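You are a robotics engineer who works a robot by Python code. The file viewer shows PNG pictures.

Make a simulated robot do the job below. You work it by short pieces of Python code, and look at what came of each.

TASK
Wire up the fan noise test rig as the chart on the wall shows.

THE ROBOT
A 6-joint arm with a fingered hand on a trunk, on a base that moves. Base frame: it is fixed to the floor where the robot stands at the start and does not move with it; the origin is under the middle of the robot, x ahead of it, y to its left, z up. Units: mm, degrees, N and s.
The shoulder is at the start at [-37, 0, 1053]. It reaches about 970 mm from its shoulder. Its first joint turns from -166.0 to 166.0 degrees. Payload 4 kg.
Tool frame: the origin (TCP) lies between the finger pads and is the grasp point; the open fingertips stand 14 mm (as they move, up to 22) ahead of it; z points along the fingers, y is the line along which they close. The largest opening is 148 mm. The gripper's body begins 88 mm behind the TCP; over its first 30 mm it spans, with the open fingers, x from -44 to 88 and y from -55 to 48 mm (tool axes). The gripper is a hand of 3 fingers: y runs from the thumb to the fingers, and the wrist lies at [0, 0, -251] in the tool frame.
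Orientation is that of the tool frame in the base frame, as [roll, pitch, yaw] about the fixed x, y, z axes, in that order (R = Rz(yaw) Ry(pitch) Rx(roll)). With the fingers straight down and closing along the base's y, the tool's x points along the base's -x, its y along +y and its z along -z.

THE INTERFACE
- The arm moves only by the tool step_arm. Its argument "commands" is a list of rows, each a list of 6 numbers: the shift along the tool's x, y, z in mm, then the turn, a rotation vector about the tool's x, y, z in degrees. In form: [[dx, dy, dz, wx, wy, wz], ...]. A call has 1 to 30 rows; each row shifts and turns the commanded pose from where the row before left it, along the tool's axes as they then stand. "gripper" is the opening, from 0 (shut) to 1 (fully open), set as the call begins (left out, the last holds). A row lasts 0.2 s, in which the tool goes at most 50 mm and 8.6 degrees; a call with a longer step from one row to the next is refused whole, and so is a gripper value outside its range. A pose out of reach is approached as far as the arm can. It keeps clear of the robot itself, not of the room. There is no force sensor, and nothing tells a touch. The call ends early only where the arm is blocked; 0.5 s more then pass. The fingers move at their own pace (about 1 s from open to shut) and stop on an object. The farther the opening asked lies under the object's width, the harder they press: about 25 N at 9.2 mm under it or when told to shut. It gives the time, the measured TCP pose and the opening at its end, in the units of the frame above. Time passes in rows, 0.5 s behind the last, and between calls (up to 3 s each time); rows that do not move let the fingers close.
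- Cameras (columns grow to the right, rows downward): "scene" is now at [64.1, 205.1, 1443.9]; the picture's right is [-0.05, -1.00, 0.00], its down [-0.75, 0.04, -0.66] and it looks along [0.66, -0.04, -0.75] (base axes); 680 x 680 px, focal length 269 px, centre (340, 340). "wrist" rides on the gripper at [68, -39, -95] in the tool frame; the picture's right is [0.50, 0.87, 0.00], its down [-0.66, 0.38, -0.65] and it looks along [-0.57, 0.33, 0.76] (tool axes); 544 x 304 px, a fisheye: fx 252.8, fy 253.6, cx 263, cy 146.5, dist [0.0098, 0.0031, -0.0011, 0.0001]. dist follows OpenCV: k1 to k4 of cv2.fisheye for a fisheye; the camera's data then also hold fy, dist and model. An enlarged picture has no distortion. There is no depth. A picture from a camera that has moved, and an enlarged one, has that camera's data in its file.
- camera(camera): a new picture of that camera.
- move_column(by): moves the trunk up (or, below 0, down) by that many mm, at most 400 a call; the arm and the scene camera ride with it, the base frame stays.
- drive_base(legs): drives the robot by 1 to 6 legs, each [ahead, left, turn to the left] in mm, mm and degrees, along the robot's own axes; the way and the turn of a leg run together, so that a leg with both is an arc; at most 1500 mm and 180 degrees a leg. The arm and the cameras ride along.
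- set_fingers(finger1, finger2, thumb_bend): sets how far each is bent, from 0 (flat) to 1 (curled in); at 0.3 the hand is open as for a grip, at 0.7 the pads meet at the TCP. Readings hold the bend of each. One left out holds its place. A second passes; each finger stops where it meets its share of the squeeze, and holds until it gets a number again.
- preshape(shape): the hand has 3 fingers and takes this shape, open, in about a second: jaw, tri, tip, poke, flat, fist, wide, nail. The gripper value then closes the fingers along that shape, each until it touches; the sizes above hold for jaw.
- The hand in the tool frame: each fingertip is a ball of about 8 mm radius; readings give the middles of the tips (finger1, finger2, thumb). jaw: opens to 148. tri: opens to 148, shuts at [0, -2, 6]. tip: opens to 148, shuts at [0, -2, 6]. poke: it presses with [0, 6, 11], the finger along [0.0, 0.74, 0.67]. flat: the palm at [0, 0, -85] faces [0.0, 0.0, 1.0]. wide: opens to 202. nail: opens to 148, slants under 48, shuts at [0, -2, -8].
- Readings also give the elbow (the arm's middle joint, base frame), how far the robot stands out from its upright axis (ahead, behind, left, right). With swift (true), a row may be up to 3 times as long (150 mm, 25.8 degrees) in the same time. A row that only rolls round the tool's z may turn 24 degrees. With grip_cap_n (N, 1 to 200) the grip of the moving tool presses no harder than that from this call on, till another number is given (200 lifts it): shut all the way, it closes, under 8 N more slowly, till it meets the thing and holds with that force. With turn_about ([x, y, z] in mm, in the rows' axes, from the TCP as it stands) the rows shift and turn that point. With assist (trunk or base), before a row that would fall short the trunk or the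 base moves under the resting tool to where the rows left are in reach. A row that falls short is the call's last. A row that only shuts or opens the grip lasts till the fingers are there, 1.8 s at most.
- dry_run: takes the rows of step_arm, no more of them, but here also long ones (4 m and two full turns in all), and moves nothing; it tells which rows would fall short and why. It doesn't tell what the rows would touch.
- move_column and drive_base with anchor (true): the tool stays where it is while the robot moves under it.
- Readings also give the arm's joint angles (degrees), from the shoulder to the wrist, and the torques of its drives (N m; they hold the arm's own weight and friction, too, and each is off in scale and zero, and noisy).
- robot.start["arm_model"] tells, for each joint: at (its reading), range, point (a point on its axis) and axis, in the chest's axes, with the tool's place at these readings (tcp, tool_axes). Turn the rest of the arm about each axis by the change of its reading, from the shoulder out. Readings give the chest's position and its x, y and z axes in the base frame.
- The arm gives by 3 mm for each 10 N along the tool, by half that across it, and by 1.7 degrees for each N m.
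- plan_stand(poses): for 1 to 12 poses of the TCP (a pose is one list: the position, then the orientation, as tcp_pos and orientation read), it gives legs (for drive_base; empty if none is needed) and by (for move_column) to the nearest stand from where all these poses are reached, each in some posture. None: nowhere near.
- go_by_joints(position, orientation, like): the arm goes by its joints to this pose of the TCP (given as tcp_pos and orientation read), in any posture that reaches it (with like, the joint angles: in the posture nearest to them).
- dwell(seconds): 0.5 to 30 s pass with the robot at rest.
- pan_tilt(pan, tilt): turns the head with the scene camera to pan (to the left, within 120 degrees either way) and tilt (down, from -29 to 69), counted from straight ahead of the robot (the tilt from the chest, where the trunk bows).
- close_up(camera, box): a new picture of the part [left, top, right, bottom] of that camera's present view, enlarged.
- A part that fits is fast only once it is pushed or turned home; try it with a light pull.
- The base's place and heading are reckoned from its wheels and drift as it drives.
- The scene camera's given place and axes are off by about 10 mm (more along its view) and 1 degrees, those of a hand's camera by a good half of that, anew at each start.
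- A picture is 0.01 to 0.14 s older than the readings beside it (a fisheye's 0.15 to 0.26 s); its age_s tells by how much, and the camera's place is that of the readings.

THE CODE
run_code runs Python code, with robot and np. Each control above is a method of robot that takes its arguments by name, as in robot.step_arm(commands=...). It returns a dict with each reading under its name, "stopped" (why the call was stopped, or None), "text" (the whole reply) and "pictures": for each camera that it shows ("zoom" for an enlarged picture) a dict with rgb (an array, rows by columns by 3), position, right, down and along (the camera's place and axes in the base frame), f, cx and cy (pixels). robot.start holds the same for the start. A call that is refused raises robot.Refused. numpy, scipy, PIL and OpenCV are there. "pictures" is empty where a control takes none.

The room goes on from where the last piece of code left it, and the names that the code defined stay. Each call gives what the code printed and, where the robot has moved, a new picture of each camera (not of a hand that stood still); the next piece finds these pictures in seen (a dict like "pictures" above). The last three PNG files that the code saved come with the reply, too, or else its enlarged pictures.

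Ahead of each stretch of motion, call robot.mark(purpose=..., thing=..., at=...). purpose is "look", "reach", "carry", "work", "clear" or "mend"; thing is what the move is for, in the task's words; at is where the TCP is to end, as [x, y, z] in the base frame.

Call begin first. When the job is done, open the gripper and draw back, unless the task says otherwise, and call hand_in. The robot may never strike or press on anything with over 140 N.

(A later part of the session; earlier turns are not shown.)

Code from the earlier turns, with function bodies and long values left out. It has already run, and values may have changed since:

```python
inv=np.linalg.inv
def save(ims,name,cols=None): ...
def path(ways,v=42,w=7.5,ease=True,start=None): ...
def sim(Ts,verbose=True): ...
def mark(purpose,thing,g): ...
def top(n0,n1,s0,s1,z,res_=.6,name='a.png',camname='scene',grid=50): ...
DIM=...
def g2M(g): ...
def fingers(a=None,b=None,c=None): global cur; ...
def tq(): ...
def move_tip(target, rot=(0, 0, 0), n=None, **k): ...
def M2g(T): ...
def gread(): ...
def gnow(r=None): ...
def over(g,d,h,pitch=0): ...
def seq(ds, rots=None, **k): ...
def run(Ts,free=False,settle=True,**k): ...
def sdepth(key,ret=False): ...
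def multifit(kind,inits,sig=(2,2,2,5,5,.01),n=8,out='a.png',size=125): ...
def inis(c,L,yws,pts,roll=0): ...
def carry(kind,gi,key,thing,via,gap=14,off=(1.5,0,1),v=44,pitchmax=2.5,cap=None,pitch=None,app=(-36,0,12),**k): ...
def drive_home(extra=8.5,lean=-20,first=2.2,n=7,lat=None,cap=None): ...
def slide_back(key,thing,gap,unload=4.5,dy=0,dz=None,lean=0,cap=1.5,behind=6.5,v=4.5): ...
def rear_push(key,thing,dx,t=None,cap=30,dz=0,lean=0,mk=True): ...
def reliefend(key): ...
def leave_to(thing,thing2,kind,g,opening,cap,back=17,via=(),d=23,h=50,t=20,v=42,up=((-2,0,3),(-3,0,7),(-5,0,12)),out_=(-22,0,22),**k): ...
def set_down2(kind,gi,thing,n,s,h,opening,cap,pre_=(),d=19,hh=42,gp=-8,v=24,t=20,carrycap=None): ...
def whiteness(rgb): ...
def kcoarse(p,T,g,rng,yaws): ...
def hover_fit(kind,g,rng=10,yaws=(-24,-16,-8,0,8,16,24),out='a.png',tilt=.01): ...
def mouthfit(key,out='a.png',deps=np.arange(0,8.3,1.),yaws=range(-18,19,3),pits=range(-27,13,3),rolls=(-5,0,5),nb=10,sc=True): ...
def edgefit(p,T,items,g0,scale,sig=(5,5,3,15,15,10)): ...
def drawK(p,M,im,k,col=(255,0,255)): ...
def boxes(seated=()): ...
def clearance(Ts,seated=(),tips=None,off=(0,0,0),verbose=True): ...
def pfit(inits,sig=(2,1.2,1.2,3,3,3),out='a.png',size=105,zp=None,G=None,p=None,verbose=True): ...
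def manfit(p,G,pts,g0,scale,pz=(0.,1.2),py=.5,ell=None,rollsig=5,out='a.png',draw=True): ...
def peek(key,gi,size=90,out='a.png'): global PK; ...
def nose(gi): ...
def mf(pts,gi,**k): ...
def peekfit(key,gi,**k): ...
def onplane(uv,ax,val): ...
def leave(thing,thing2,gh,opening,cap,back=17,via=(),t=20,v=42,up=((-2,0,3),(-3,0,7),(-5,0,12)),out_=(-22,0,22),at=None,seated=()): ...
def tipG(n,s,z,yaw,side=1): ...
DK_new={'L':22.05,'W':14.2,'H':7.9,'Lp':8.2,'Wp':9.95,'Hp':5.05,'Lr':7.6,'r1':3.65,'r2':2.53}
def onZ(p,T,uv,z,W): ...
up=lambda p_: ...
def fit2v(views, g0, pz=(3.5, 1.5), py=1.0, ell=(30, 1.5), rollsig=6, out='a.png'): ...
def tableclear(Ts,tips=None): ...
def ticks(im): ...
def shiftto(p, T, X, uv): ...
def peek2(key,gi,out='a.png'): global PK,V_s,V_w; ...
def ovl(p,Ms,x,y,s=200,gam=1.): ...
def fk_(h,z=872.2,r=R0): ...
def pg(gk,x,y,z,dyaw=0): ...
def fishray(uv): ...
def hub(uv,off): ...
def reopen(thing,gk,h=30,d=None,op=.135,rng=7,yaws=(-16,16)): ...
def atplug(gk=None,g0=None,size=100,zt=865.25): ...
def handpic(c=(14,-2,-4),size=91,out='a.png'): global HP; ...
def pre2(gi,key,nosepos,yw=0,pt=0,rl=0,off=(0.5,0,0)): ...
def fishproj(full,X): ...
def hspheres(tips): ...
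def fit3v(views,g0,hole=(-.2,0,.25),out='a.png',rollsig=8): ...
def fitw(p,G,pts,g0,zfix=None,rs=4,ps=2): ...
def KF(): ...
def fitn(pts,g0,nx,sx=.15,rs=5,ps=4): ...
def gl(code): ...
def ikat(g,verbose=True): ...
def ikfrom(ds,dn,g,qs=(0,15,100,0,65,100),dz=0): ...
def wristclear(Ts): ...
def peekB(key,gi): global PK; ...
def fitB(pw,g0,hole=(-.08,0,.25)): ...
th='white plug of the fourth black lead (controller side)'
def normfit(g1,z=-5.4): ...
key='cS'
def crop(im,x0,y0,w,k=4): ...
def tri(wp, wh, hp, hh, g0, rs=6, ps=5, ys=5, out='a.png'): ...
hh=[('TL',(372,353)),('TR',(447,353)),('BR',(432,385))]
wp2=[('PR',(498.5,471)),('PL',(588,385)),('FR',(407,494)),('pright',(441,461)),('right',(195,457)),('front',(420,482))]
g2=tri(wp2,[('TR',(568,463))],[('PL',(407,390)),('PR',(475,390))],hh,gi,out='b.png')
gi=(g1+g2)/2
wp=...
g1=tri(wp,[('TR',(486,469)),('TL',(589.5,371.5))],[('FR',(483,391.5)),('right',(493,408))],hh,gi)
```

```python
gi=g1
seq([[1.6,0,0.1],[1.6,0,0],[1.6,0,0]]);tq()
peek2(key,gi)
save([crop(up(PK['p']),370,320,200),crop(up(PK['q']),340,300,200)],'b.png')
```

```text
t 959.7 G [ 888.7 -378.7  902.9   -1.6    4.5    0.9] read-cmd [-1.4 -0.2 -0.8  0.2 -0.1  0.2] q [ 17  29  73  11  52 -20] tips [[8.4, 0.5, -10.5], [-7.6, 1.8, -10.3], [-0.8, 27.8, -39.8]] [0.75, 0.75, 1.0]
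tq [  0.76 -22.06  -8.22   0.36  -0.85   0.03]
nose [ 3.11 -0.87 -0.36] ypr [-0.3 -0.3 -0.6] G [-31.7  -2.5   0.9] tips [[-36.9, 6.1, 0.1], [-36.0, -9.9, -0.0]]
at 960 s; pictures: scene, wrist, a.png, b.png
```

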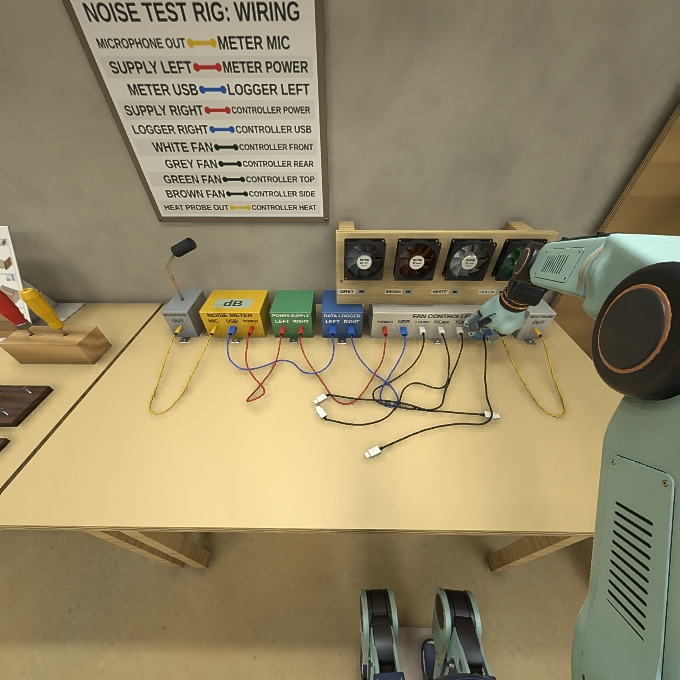

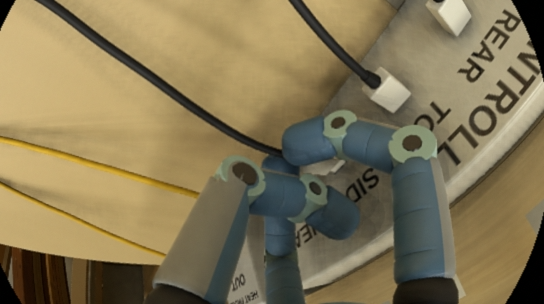

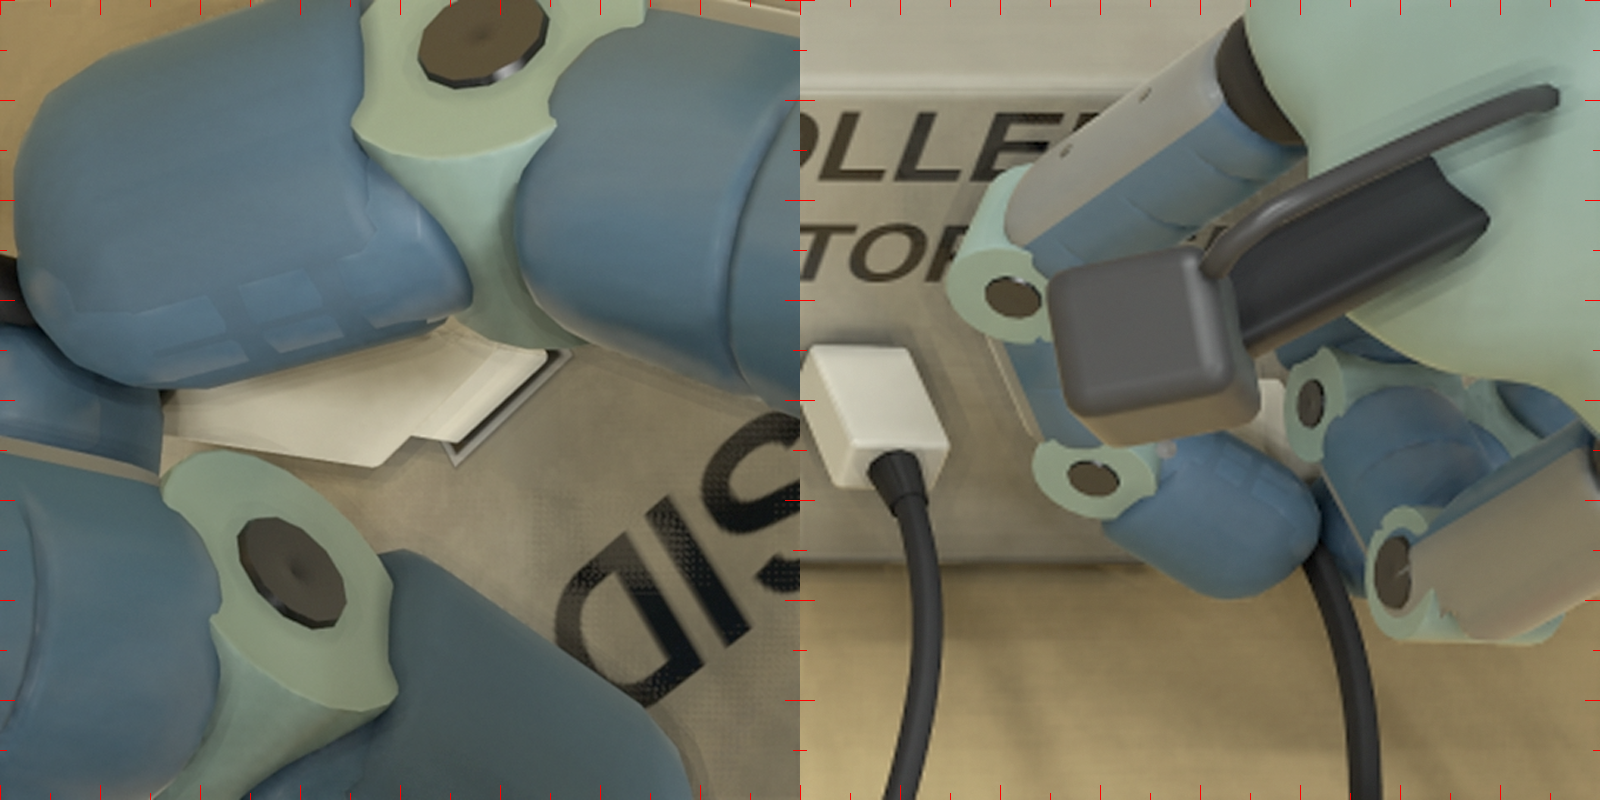

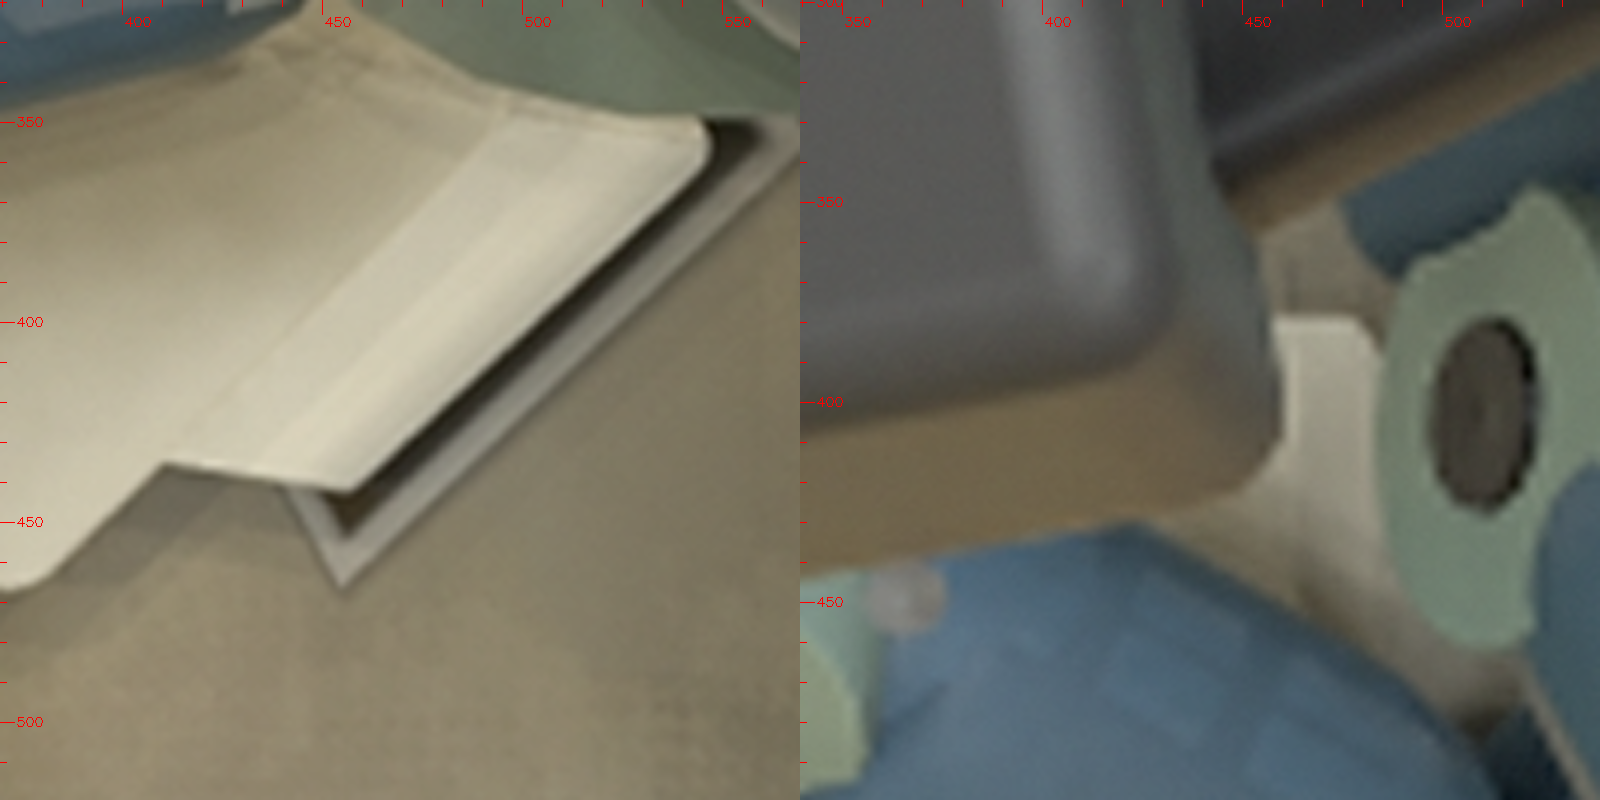

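```python
seq([[2.1,0.1,0]]*5,[(0,-.9,0)]*5,grip_cap_n=26);tq()
peek2(key,gi)
save([crop(up(PK['p']),330,300,200),crop(up(PK['q']),340,300,200)],'b.png')
```

```text
t 961.6 G [ 899.2 -378.2  902.9   -1.6    0.     1. ] read-cmd [-3.1  0.8 -1.1  0.  -0.   0.2] q [ 17  28  76  14  46 -23] tips [[8.9, -1.2, -13.5], [-9.1, -1.1, -13.6], [-0.8, 27.8, -39.8]] [0.76, 0.76, 1.0]
tq [ -0.54 -21.85 -10.76   0.81  -2.09   0.08]
nose [11.01  0.21  2.81] ypr [-0.4 -4.9 -0.6] G [-23.8  -1.3   1.3] tips [[-31.5, 7.8, 2.3], [-32.0, -10.2, 2.1]]
at 962 s; pictures: scene, wrist, a.png, b.png
```

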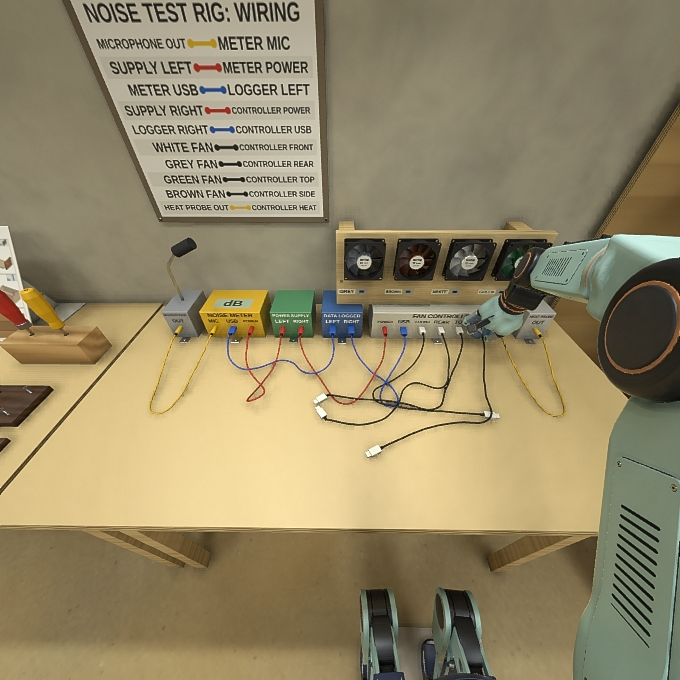

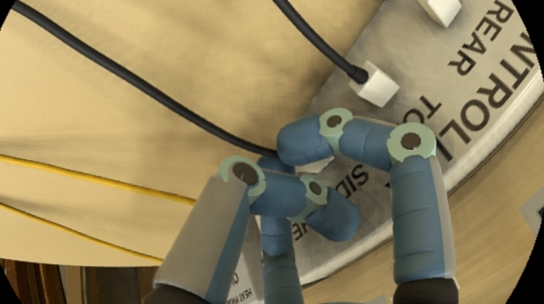

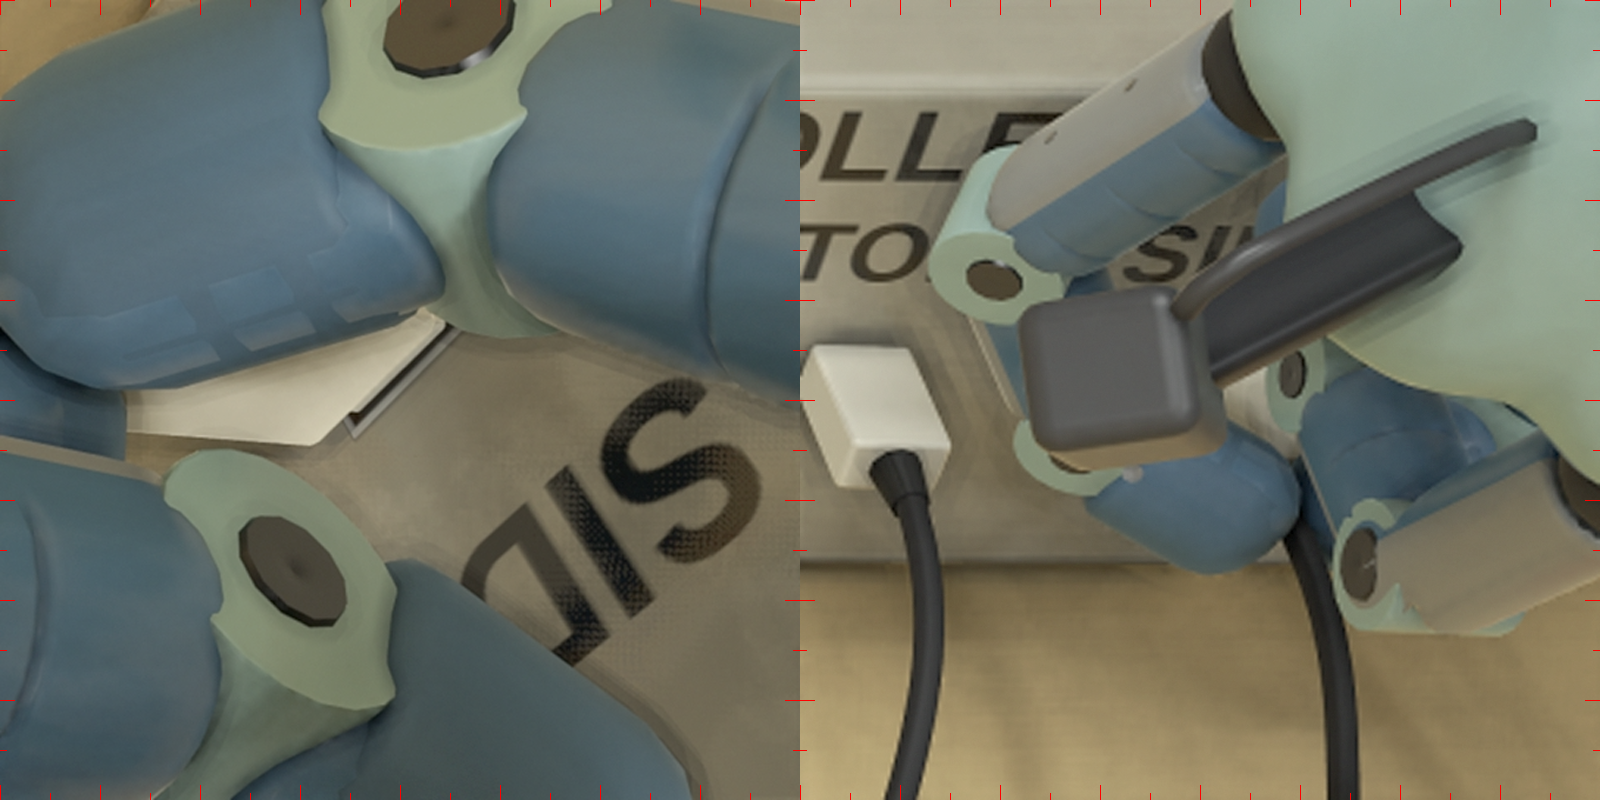

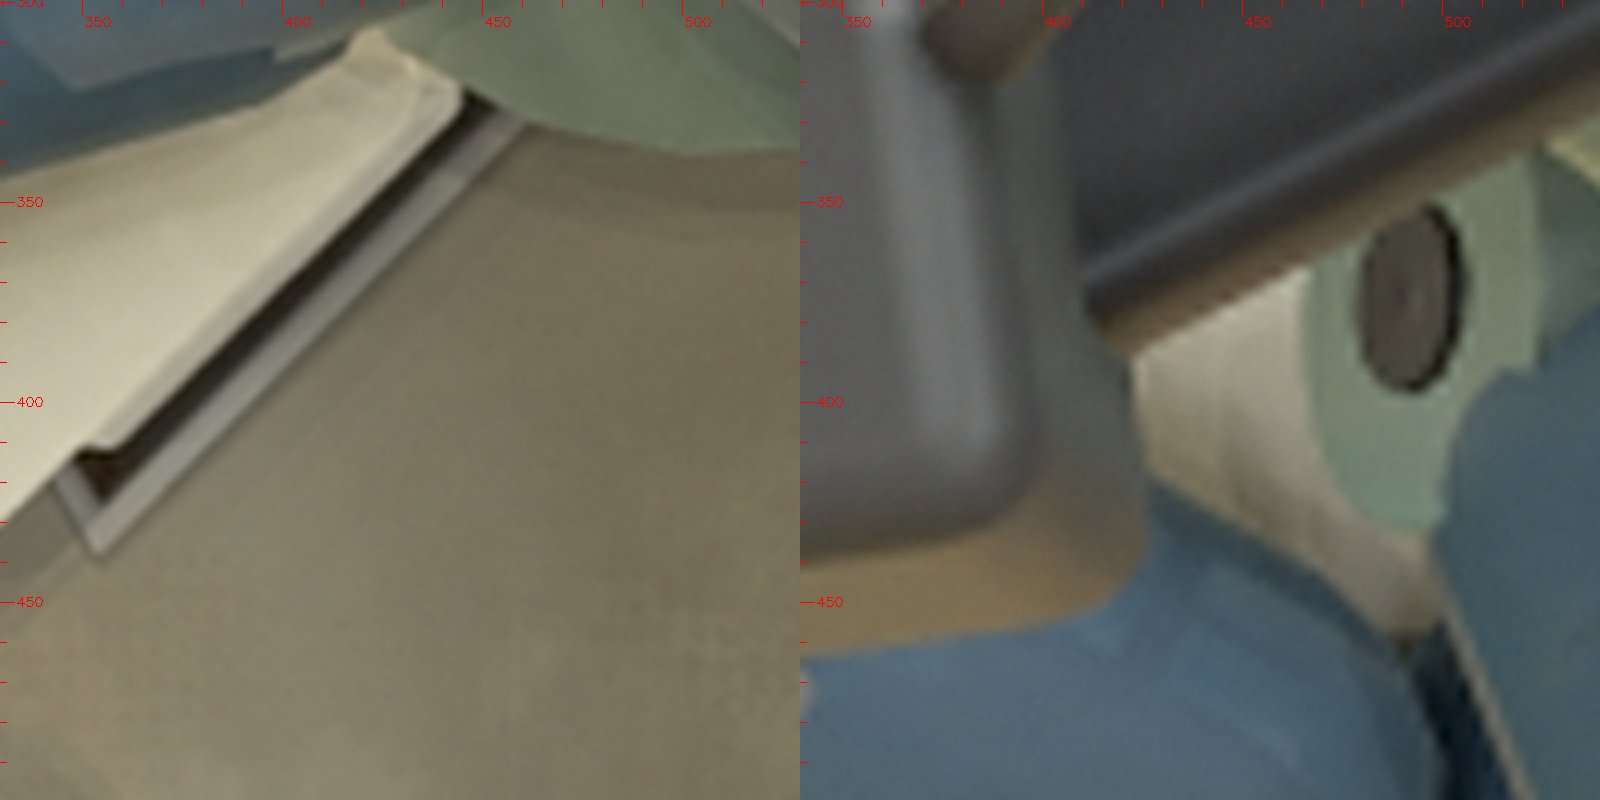

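```python
print(onplane((317,446),1,-7.0),onplane((317,446),0,0))
seq([[2.0,0.,-.2]]*2,[(0,-.6,0)]*2);tq()
peek2(key,gi)
save([crop(up(PK['p']),270,280,200),crop(up(PK['q']),340,300,200)],'b.png')
```

```text
[-3.33 -7.    3.95] [ 0.   -9.38  1.93]
t 962.5 G [ 903.2 -378.2  902.5   -1.6   -1.2    1.1] read-cmd [-4.3  0.9  0.7 -0.1  0.2  0.2] q [ 17  28  76  14  45 -23] tips [[8.9, -1.2, -13.5], [-9.1, -1.1, -13.6], [0.2, 27.6, -38.7]] [0.76, 0.76, 1.0]
tq [ -0.33 -22.5  -10.86   0.8   -2.51   0.04]
nose [15.    0.16  3.54] ypr [-0.5 -5.8 -0.5] G [-19.8  -1.3   1.5] tips [[-27.5, 7.8, 2.4], [-28.0, -10.2, 2.2]]
at 963 s; pictures: scene, wrist, a.png, b.png
```

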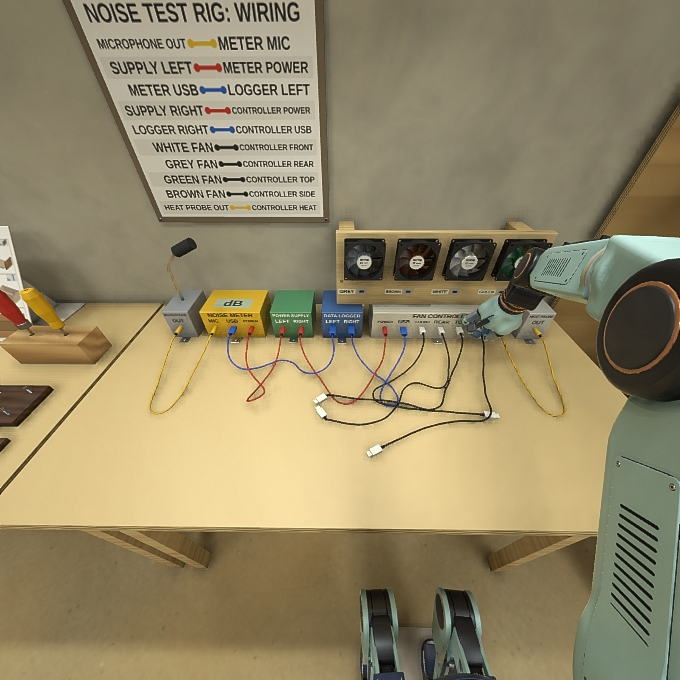

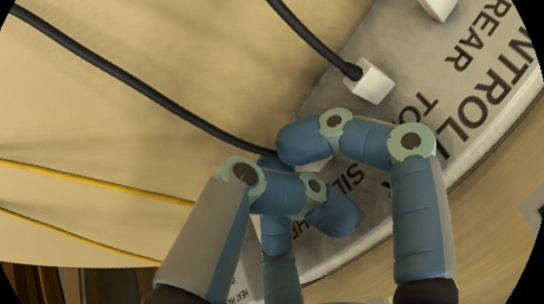

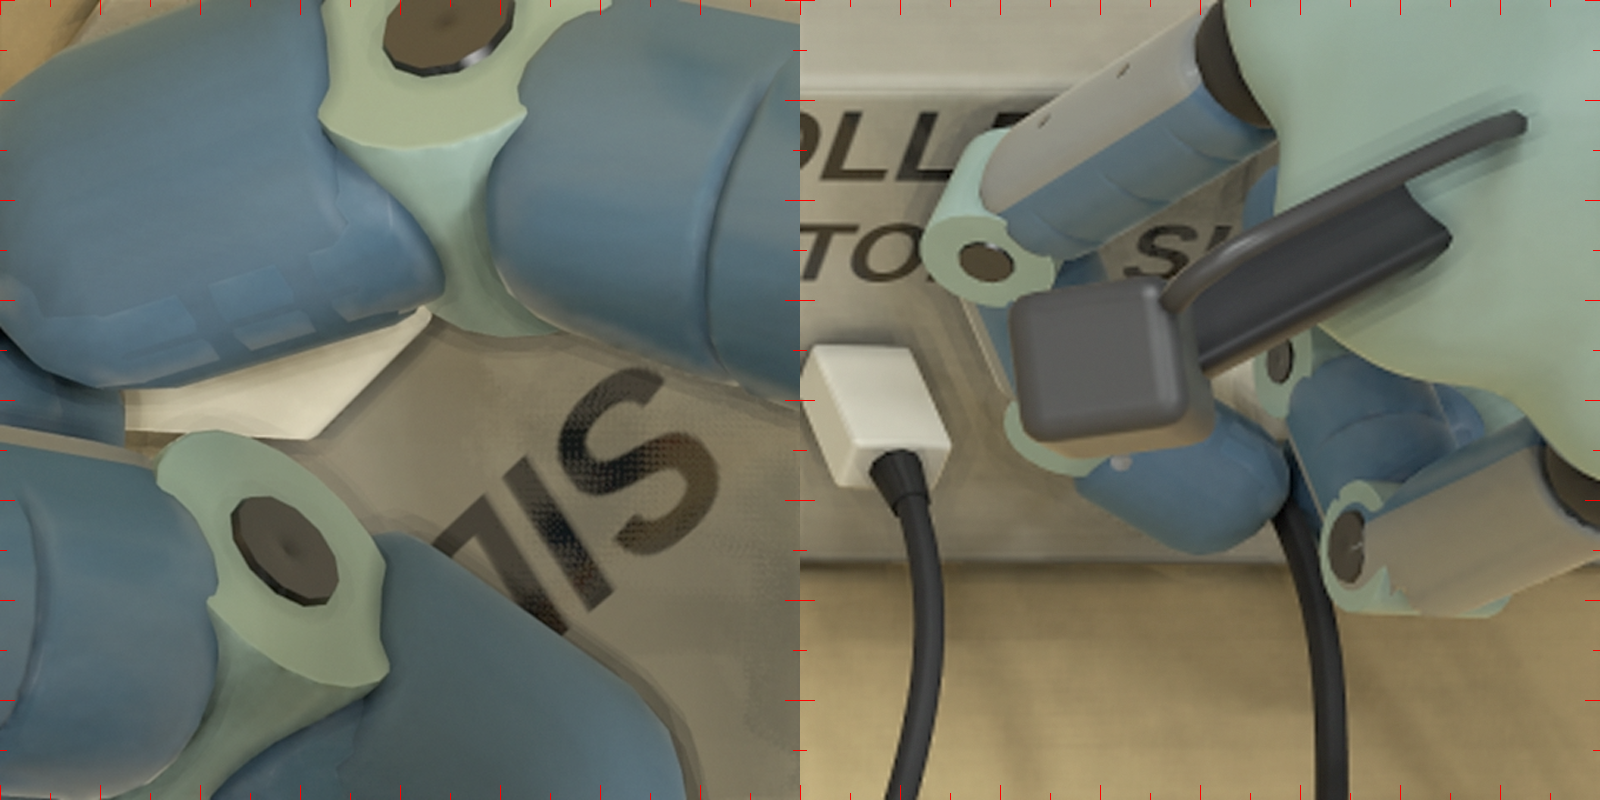

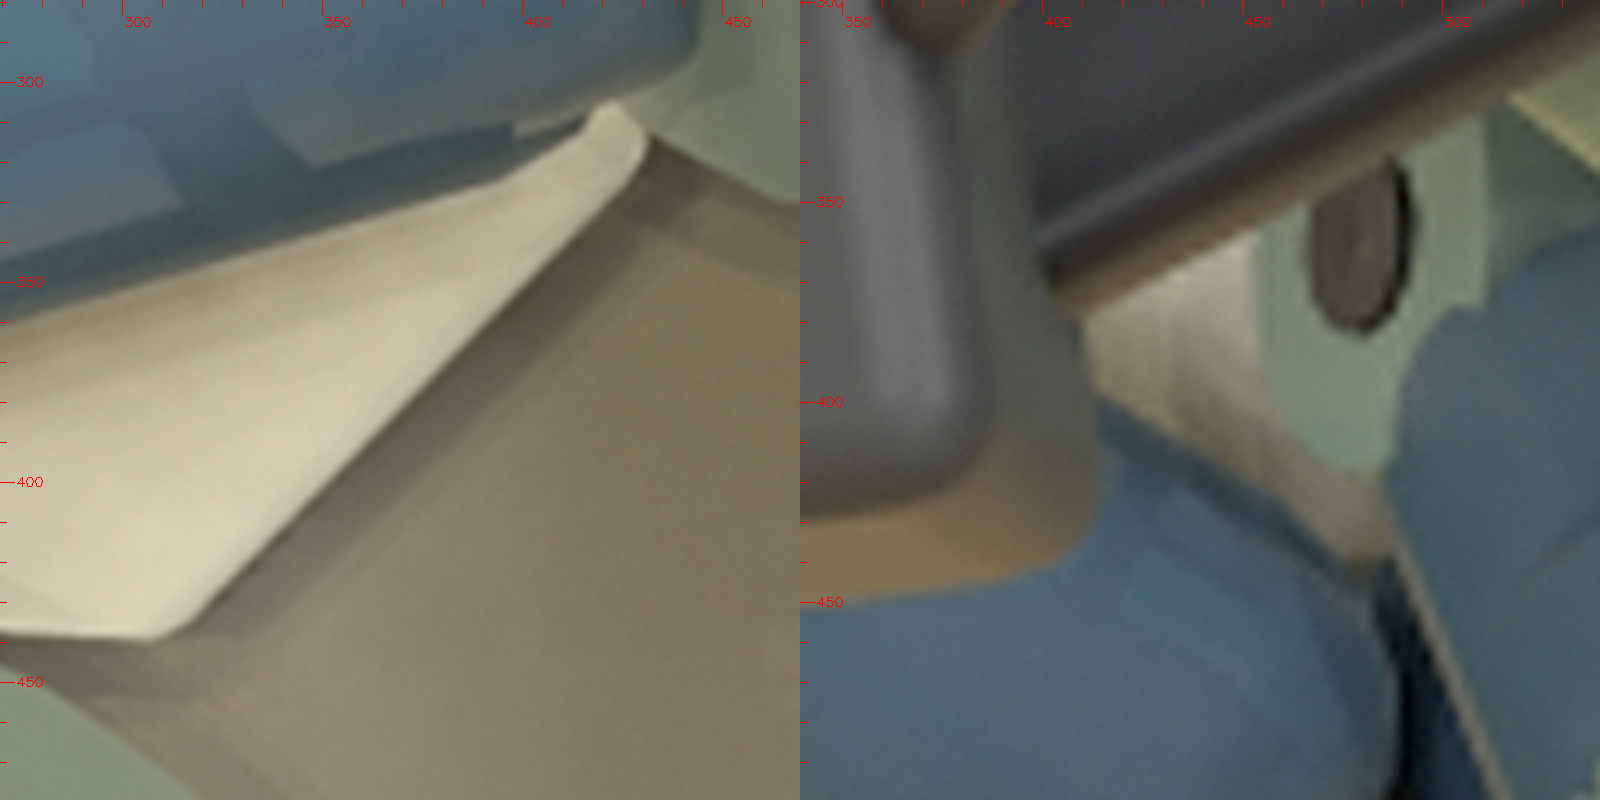

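```python
print(onplane((312.5,440),0,0),onplane((312.5,440),1,-7.1),onplane((434,317),0,0))
top(520,930,-480,130,865,.6,'a.png');
```

```text
[ 0.   -6.65  4.24] [ 0.64 -7.1   3.86] [0.   6.64 4.38]
px->n=930-0.6*y, s=130-0.6*x
at 963 s; pictures: a.png
```

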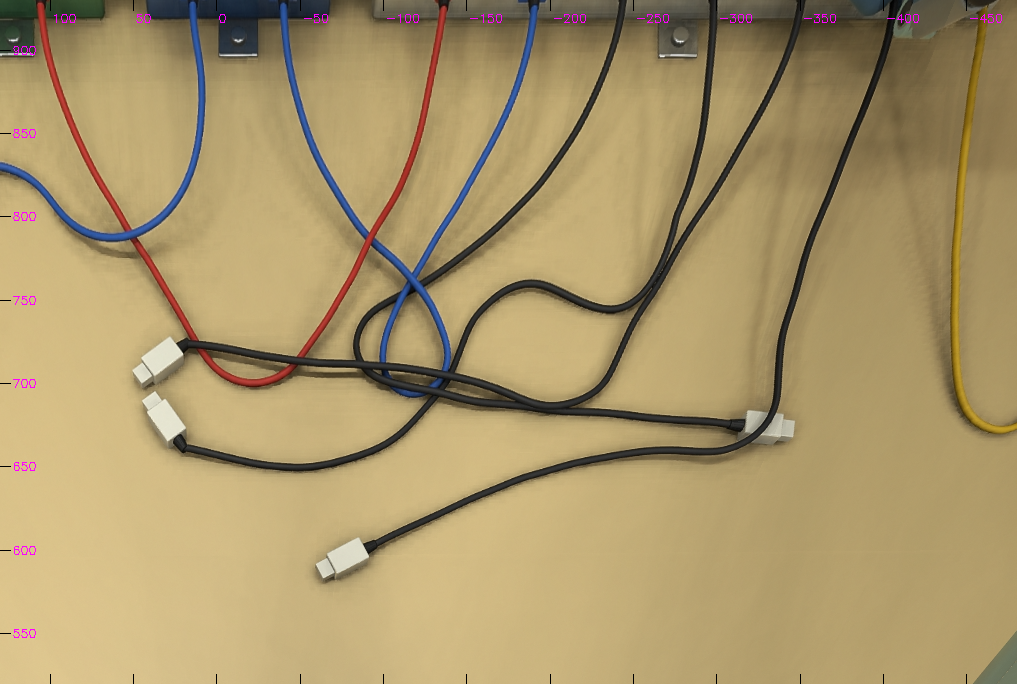

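```python
DIM['K']=DK_new
gk=np.array([590.4,-68.6,865.25,114,0,0]);gh=over(gk,33,42)
ikat(over(gk,29,5));ikat(gh)
g2=gnow()+[-29,0,22,0,0,0]
via=[[800,-350,975,18],[680,-200,965,75]]
Ts=path([g2+[-22,0,22,0,0,0],*via,gh],start=g2,v=42,w=8);print(len(Ts));ok,Q=sim(Ts);clearance(Ts,('cF','cR','cT','cH','cS'));wristclear(Ts)
th2='white plug of the fourth black lead (brown fan side)'
if ok:
    leave(th,th2,gh,.08,30,back=19,via=via,at=over(gk,29.8,5.7))
    gk=hover_fit('K',gk,rng=10,yaws=(-12,12));th=th2;print(gread())
```

```text
[602. -95. 870. 114.   0.   0.] True [  -6.    5.  121.   23.   51. -124.    0.]
[604. -99. 907. 114.   0.   0.] True [  -6.    1.  119.   21.   57. -122.    0.]
18
sim ok True n 17 end [  -6.    1.  119.   21.   57. -122.    0.] min [  -6.   -1.   82.   15.   45. -122.    0.] max [ 21.  23. 119.  27.  61. -24.   0.] min|J6| 45.0 maxstep [4. 5. 4. 2. 2. 9.]
{'cSr': (23.1, 0, 0)}
wrist {}
t 964.2 G [ 874.2 -378.2  924.8   -1.6   -1.2    1.1] read-cmd [-0.3 -0.9 -0.1 -0.1  0.1  0.1] q [ 18  23  82  15  45 -25] tips [[7.8, 1.8, -12.2], [-7.7, 2.0, -13.1], [0.2, 25.7, -38.3]] [0.76, 0.76, 1.0]
sim ok True n 17 end [  -6.    1.  119.   21.   57. -122.    0.] min [  -6.   -1.   82.   15.   45. -122.    0.] max [ 21.  23. 119.  27.  61. -24.   0.] min|J6| 45.0 maxstep [4. 5. 4. 2. 2. 9.]
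t 968.1 G [603.2 -98.5 906.7 114.   -0.   -0.1] read-cmd [-1.8  0.8 -1.7 -0.1 -0.1 -0.1] q [  -6    1  119   22   56 -122] tips [[11.8, 6.9, -7.8], [-11.9, 6.4, -7.7], [0.8, -14.6, -8.0]] [0.72, 0.72, 0.6]
t 969.2 G [603.2 -98.5 906.7 114.   -0.   -0.1] read-cmd [-1.6  0.4 -1.5 -0.1 -0.1 -0.1] q [  -6    1  119   22   57 -122] tips [[11.3, 6.8, -6.9], [-11.9, 6.4, -7.7], [0.4, 27.0, -37.4]] [0.72, 0.72, 1.0]
tips in G [[1.8, 11.3, -2.6], [1.2, -11.9, -2.0], [10.4, 0.4, 32.9]]
K [589.2 -68.9 864.9 117.3   0.    0. ] score 6.8 table by vision 861.0
[601.67 -98.12 905.25 113.85  -0.1   -0.2 ]
at 969 s; pictures: scene, wrist, a.png
```

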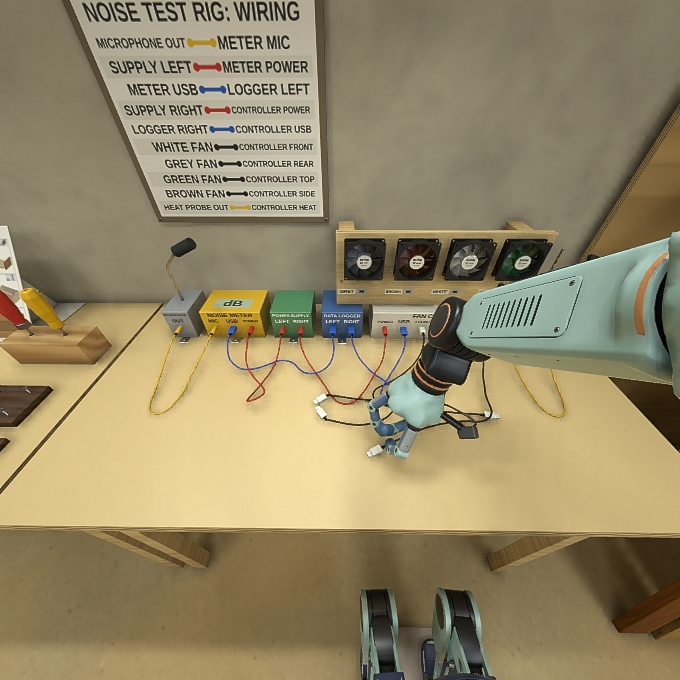

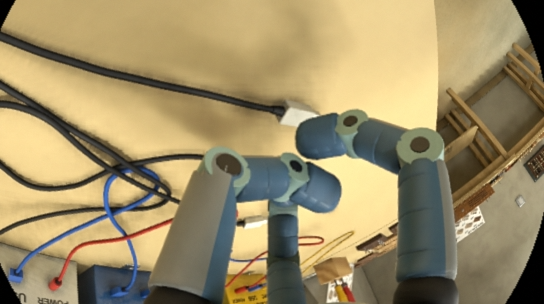

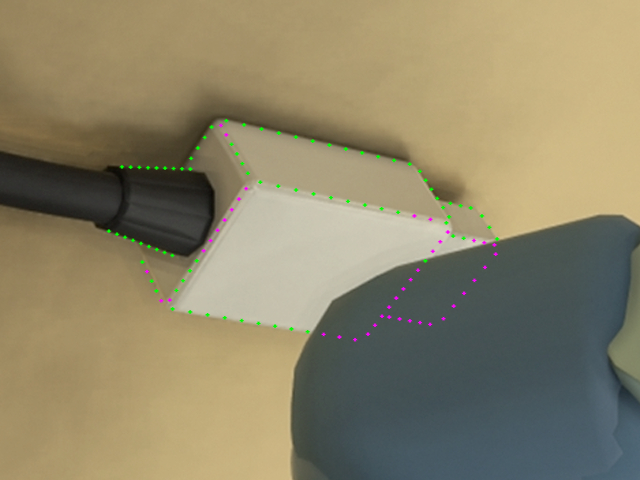

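```python
tq()
w1=pg(gk,-35,0,880);w2=pg(gk,-33,0,872.0)
run(path([w1,w2],v=12,w=8));tq()
print(gread(),M2g(inv(g2M(gread()))@g2M(gk)))
handpic((22,0,-4),100)
```

```text
tq [ -0.12 -11.76  -6.08   0.3    0.21   0.07]
t 970.9 G [604.3 -98.2 872.  117.3   0.    0. ] read-cmd [ 1.1  0.2  0.3  0.  -0.2  0. ] q [  -6    5  120   22   53 -127] tips [[11.3, 6.8, -6.9], [-11.9, 6.4, -7.7], [0.4, 27.5, -40.5]] [0.72, 0.72, 1.0]
tq [ -0.18 -13.25  -5.73   0.25   0.22   0.04]
[605.49 -97.96 872.25 117.35  -0.2    0.  ] [33.3   1.1  -7.44 -0.03  0.2  -0.  ]
at 971 s; pictures: scene, wrist, a.png
```

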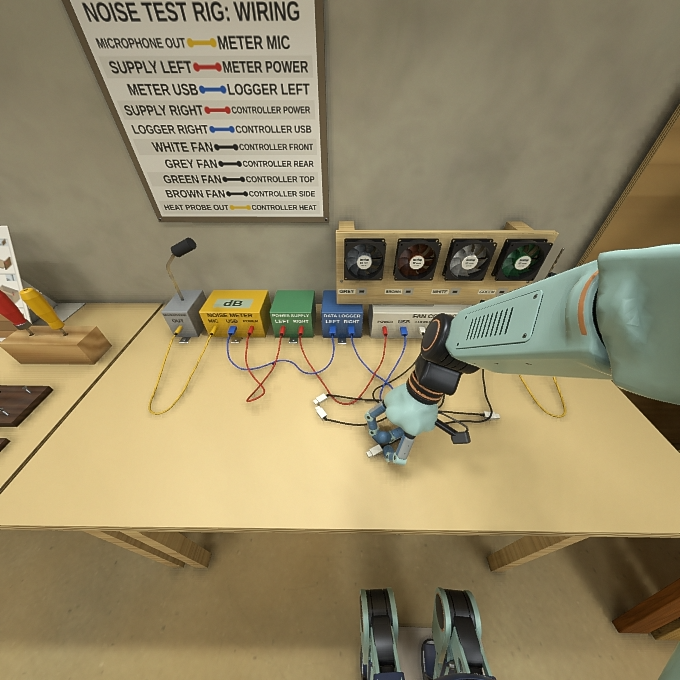

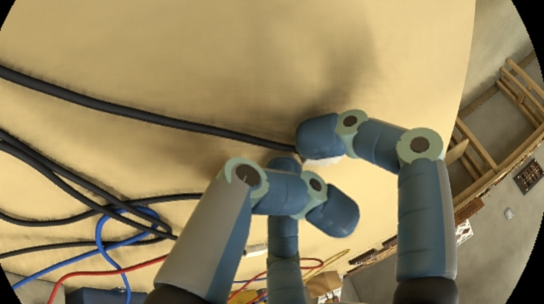

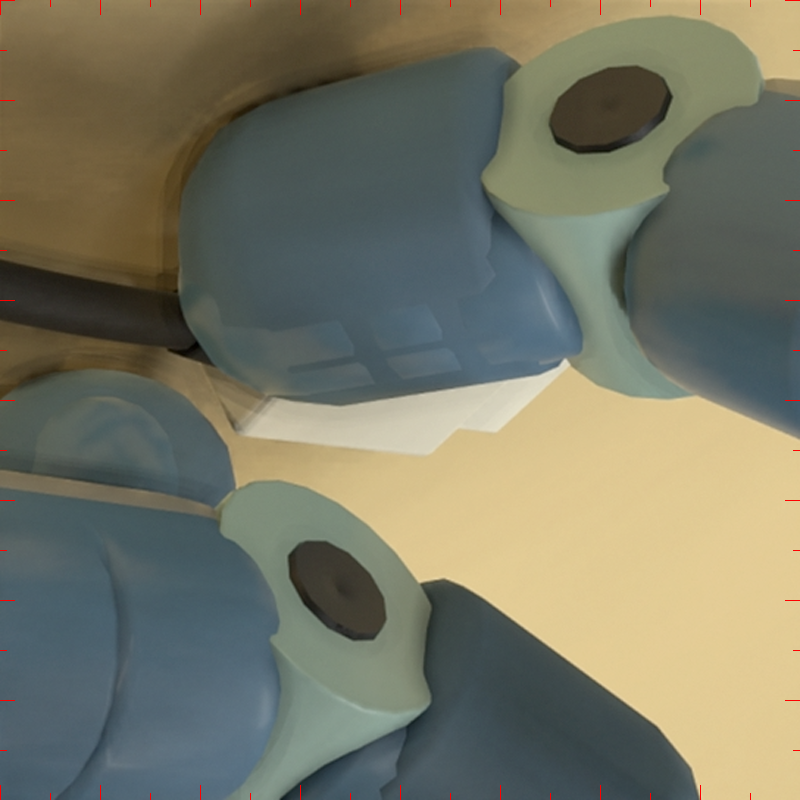

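```python
p,G=HP
pts=[('FR',(430,455)),('RR',(238,434)),('PR',(497,432)),('rear',(272,398)),('pfront',(565,368))]
g1=fitw(p,G,pts,np.array([33,1,-7,0,0,0.]),rs=.5,ps=.5)
g2=fitw(p,G,pts,np.array([33,1,-7,0,0,0.]),zfix=-7.2,rs=.5,ps=.5)
g2=fitw(p,G,pts,np.array([33,1,-7,0,0,0.]),zfix=-6.5,rs=.5,ps=.5)
```

```text
[ 37.8  -1.5 -10.    1.5  -0.   -0.2] cost 4.1 [[-35.6, 13.7, 7.4], [-36.9, -9.5, 7.9]]
[33.1  1.4 -7.2  0.   1.1 -0.4] cost 10.7 [[-31.4, 9.9, 4.1], [-32.1, -13.3, 4.5]]
[32.   2.1 -6.5 -0.4  1.3 -0.5] cost 14.5 [[-30.3, 8.9, 3.3], [-30.8, -14.3, 3.7]]
at 971 s; pictures: none, as the robot has not moved
```

```python
R_=g2M(gnow())[:3,:3];d=R_@[3.3,1.0,0]+[0,0,-1.8]
seq([d*.6,d*.4],grip_cap_n=13);tq()
print(gread(),M2g(inv(g2M(gread()))@g2M(gk)))
handpic((22,0,-4),100)
```

```text
t 972.0 G [601.9 -95.7 870.2 117.3   0.    0. ] read-cmd [ 0.4 -2.4  1.5  0.  -0.2  0. ] q [  -6    5  120   22   53 -127] tips [[11.8, 7.4, -8.0], [-11.9, 6.4, -7.7], [-0.2, 27.2, -42.1]] [0.72, 0.72, 1.0]
tq [ -0.18 -12.3   -5.44   0.24   0.25   0.05]
[602.36 -98.13 871.65 117.35  -0.2    0.  ] [32.01 -1.76 -6.84 -0.03  0.2  -0.  ]
at 972 s; pictures: scene, wrist, a.png
```

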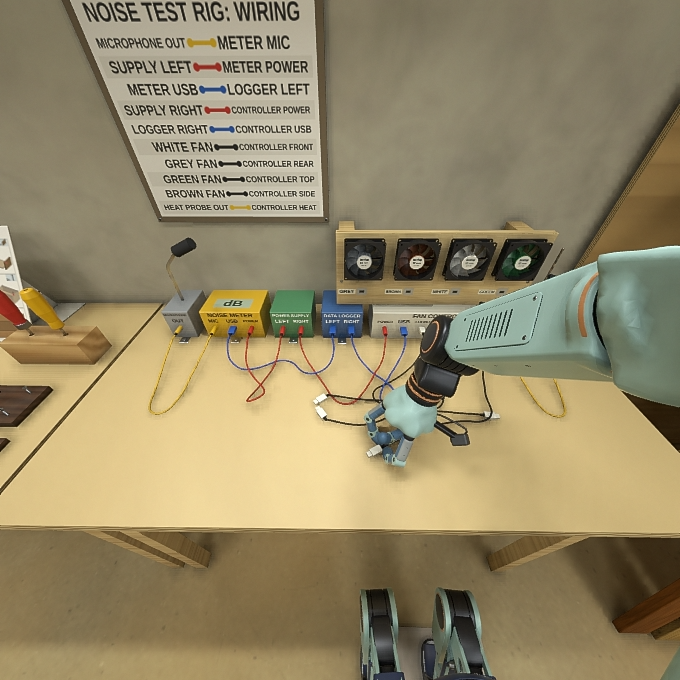

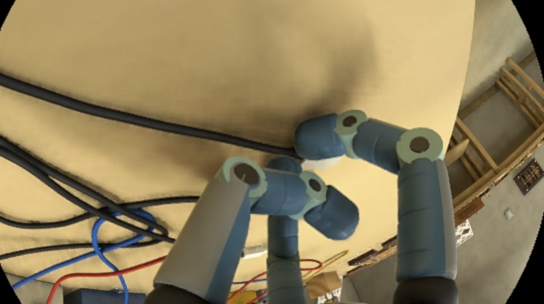

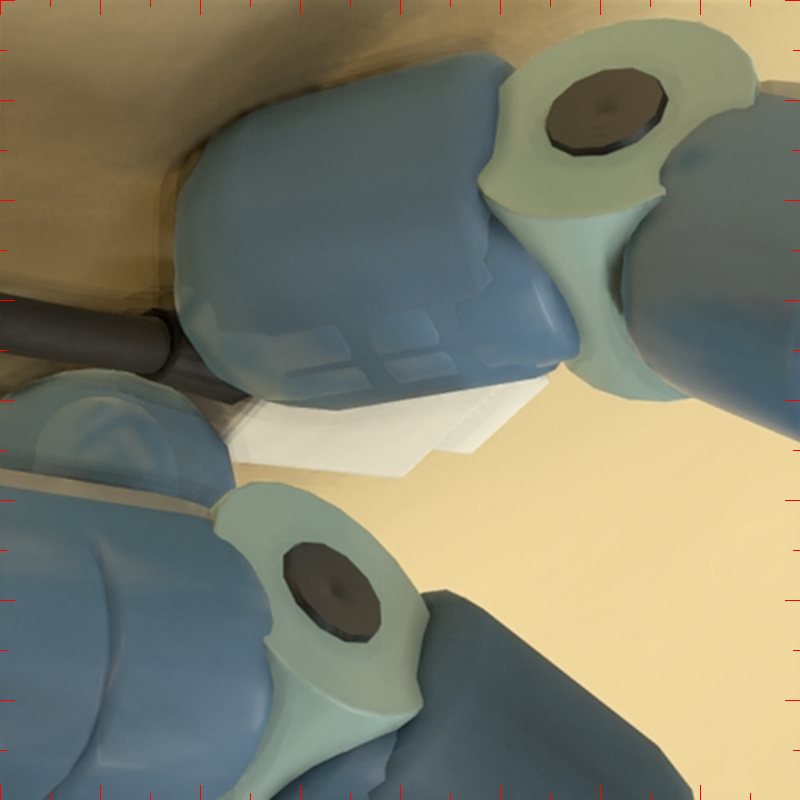

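```python
fingers(.965,None,.965);tq()
handpic((22,0,-4),100)
```

```text
t 973.2 G [601.9 -95.7 870.2 117.3   0.    0. ] read-cmd [ 0.4 -2.3  1.4  0.  -0.2  0. ] q [  -6    5  120   22   53 -127] tips [[8.1, 4.3, -9.4], [-9.1, 2.0, -10.2], [0.5, 26.3, -43.0]] [0.74, 0.74, 1.0]
tips in G [[-1.4, 8.1, -1.1], [-3.8, -9.1, -1.2], [7.8, 0.5, 38.0]]
tq [ -0.03 -12.65  -5.44   0.2    0.2    0.07]
at 973 s; pictures: scene, wrist, a.png
```

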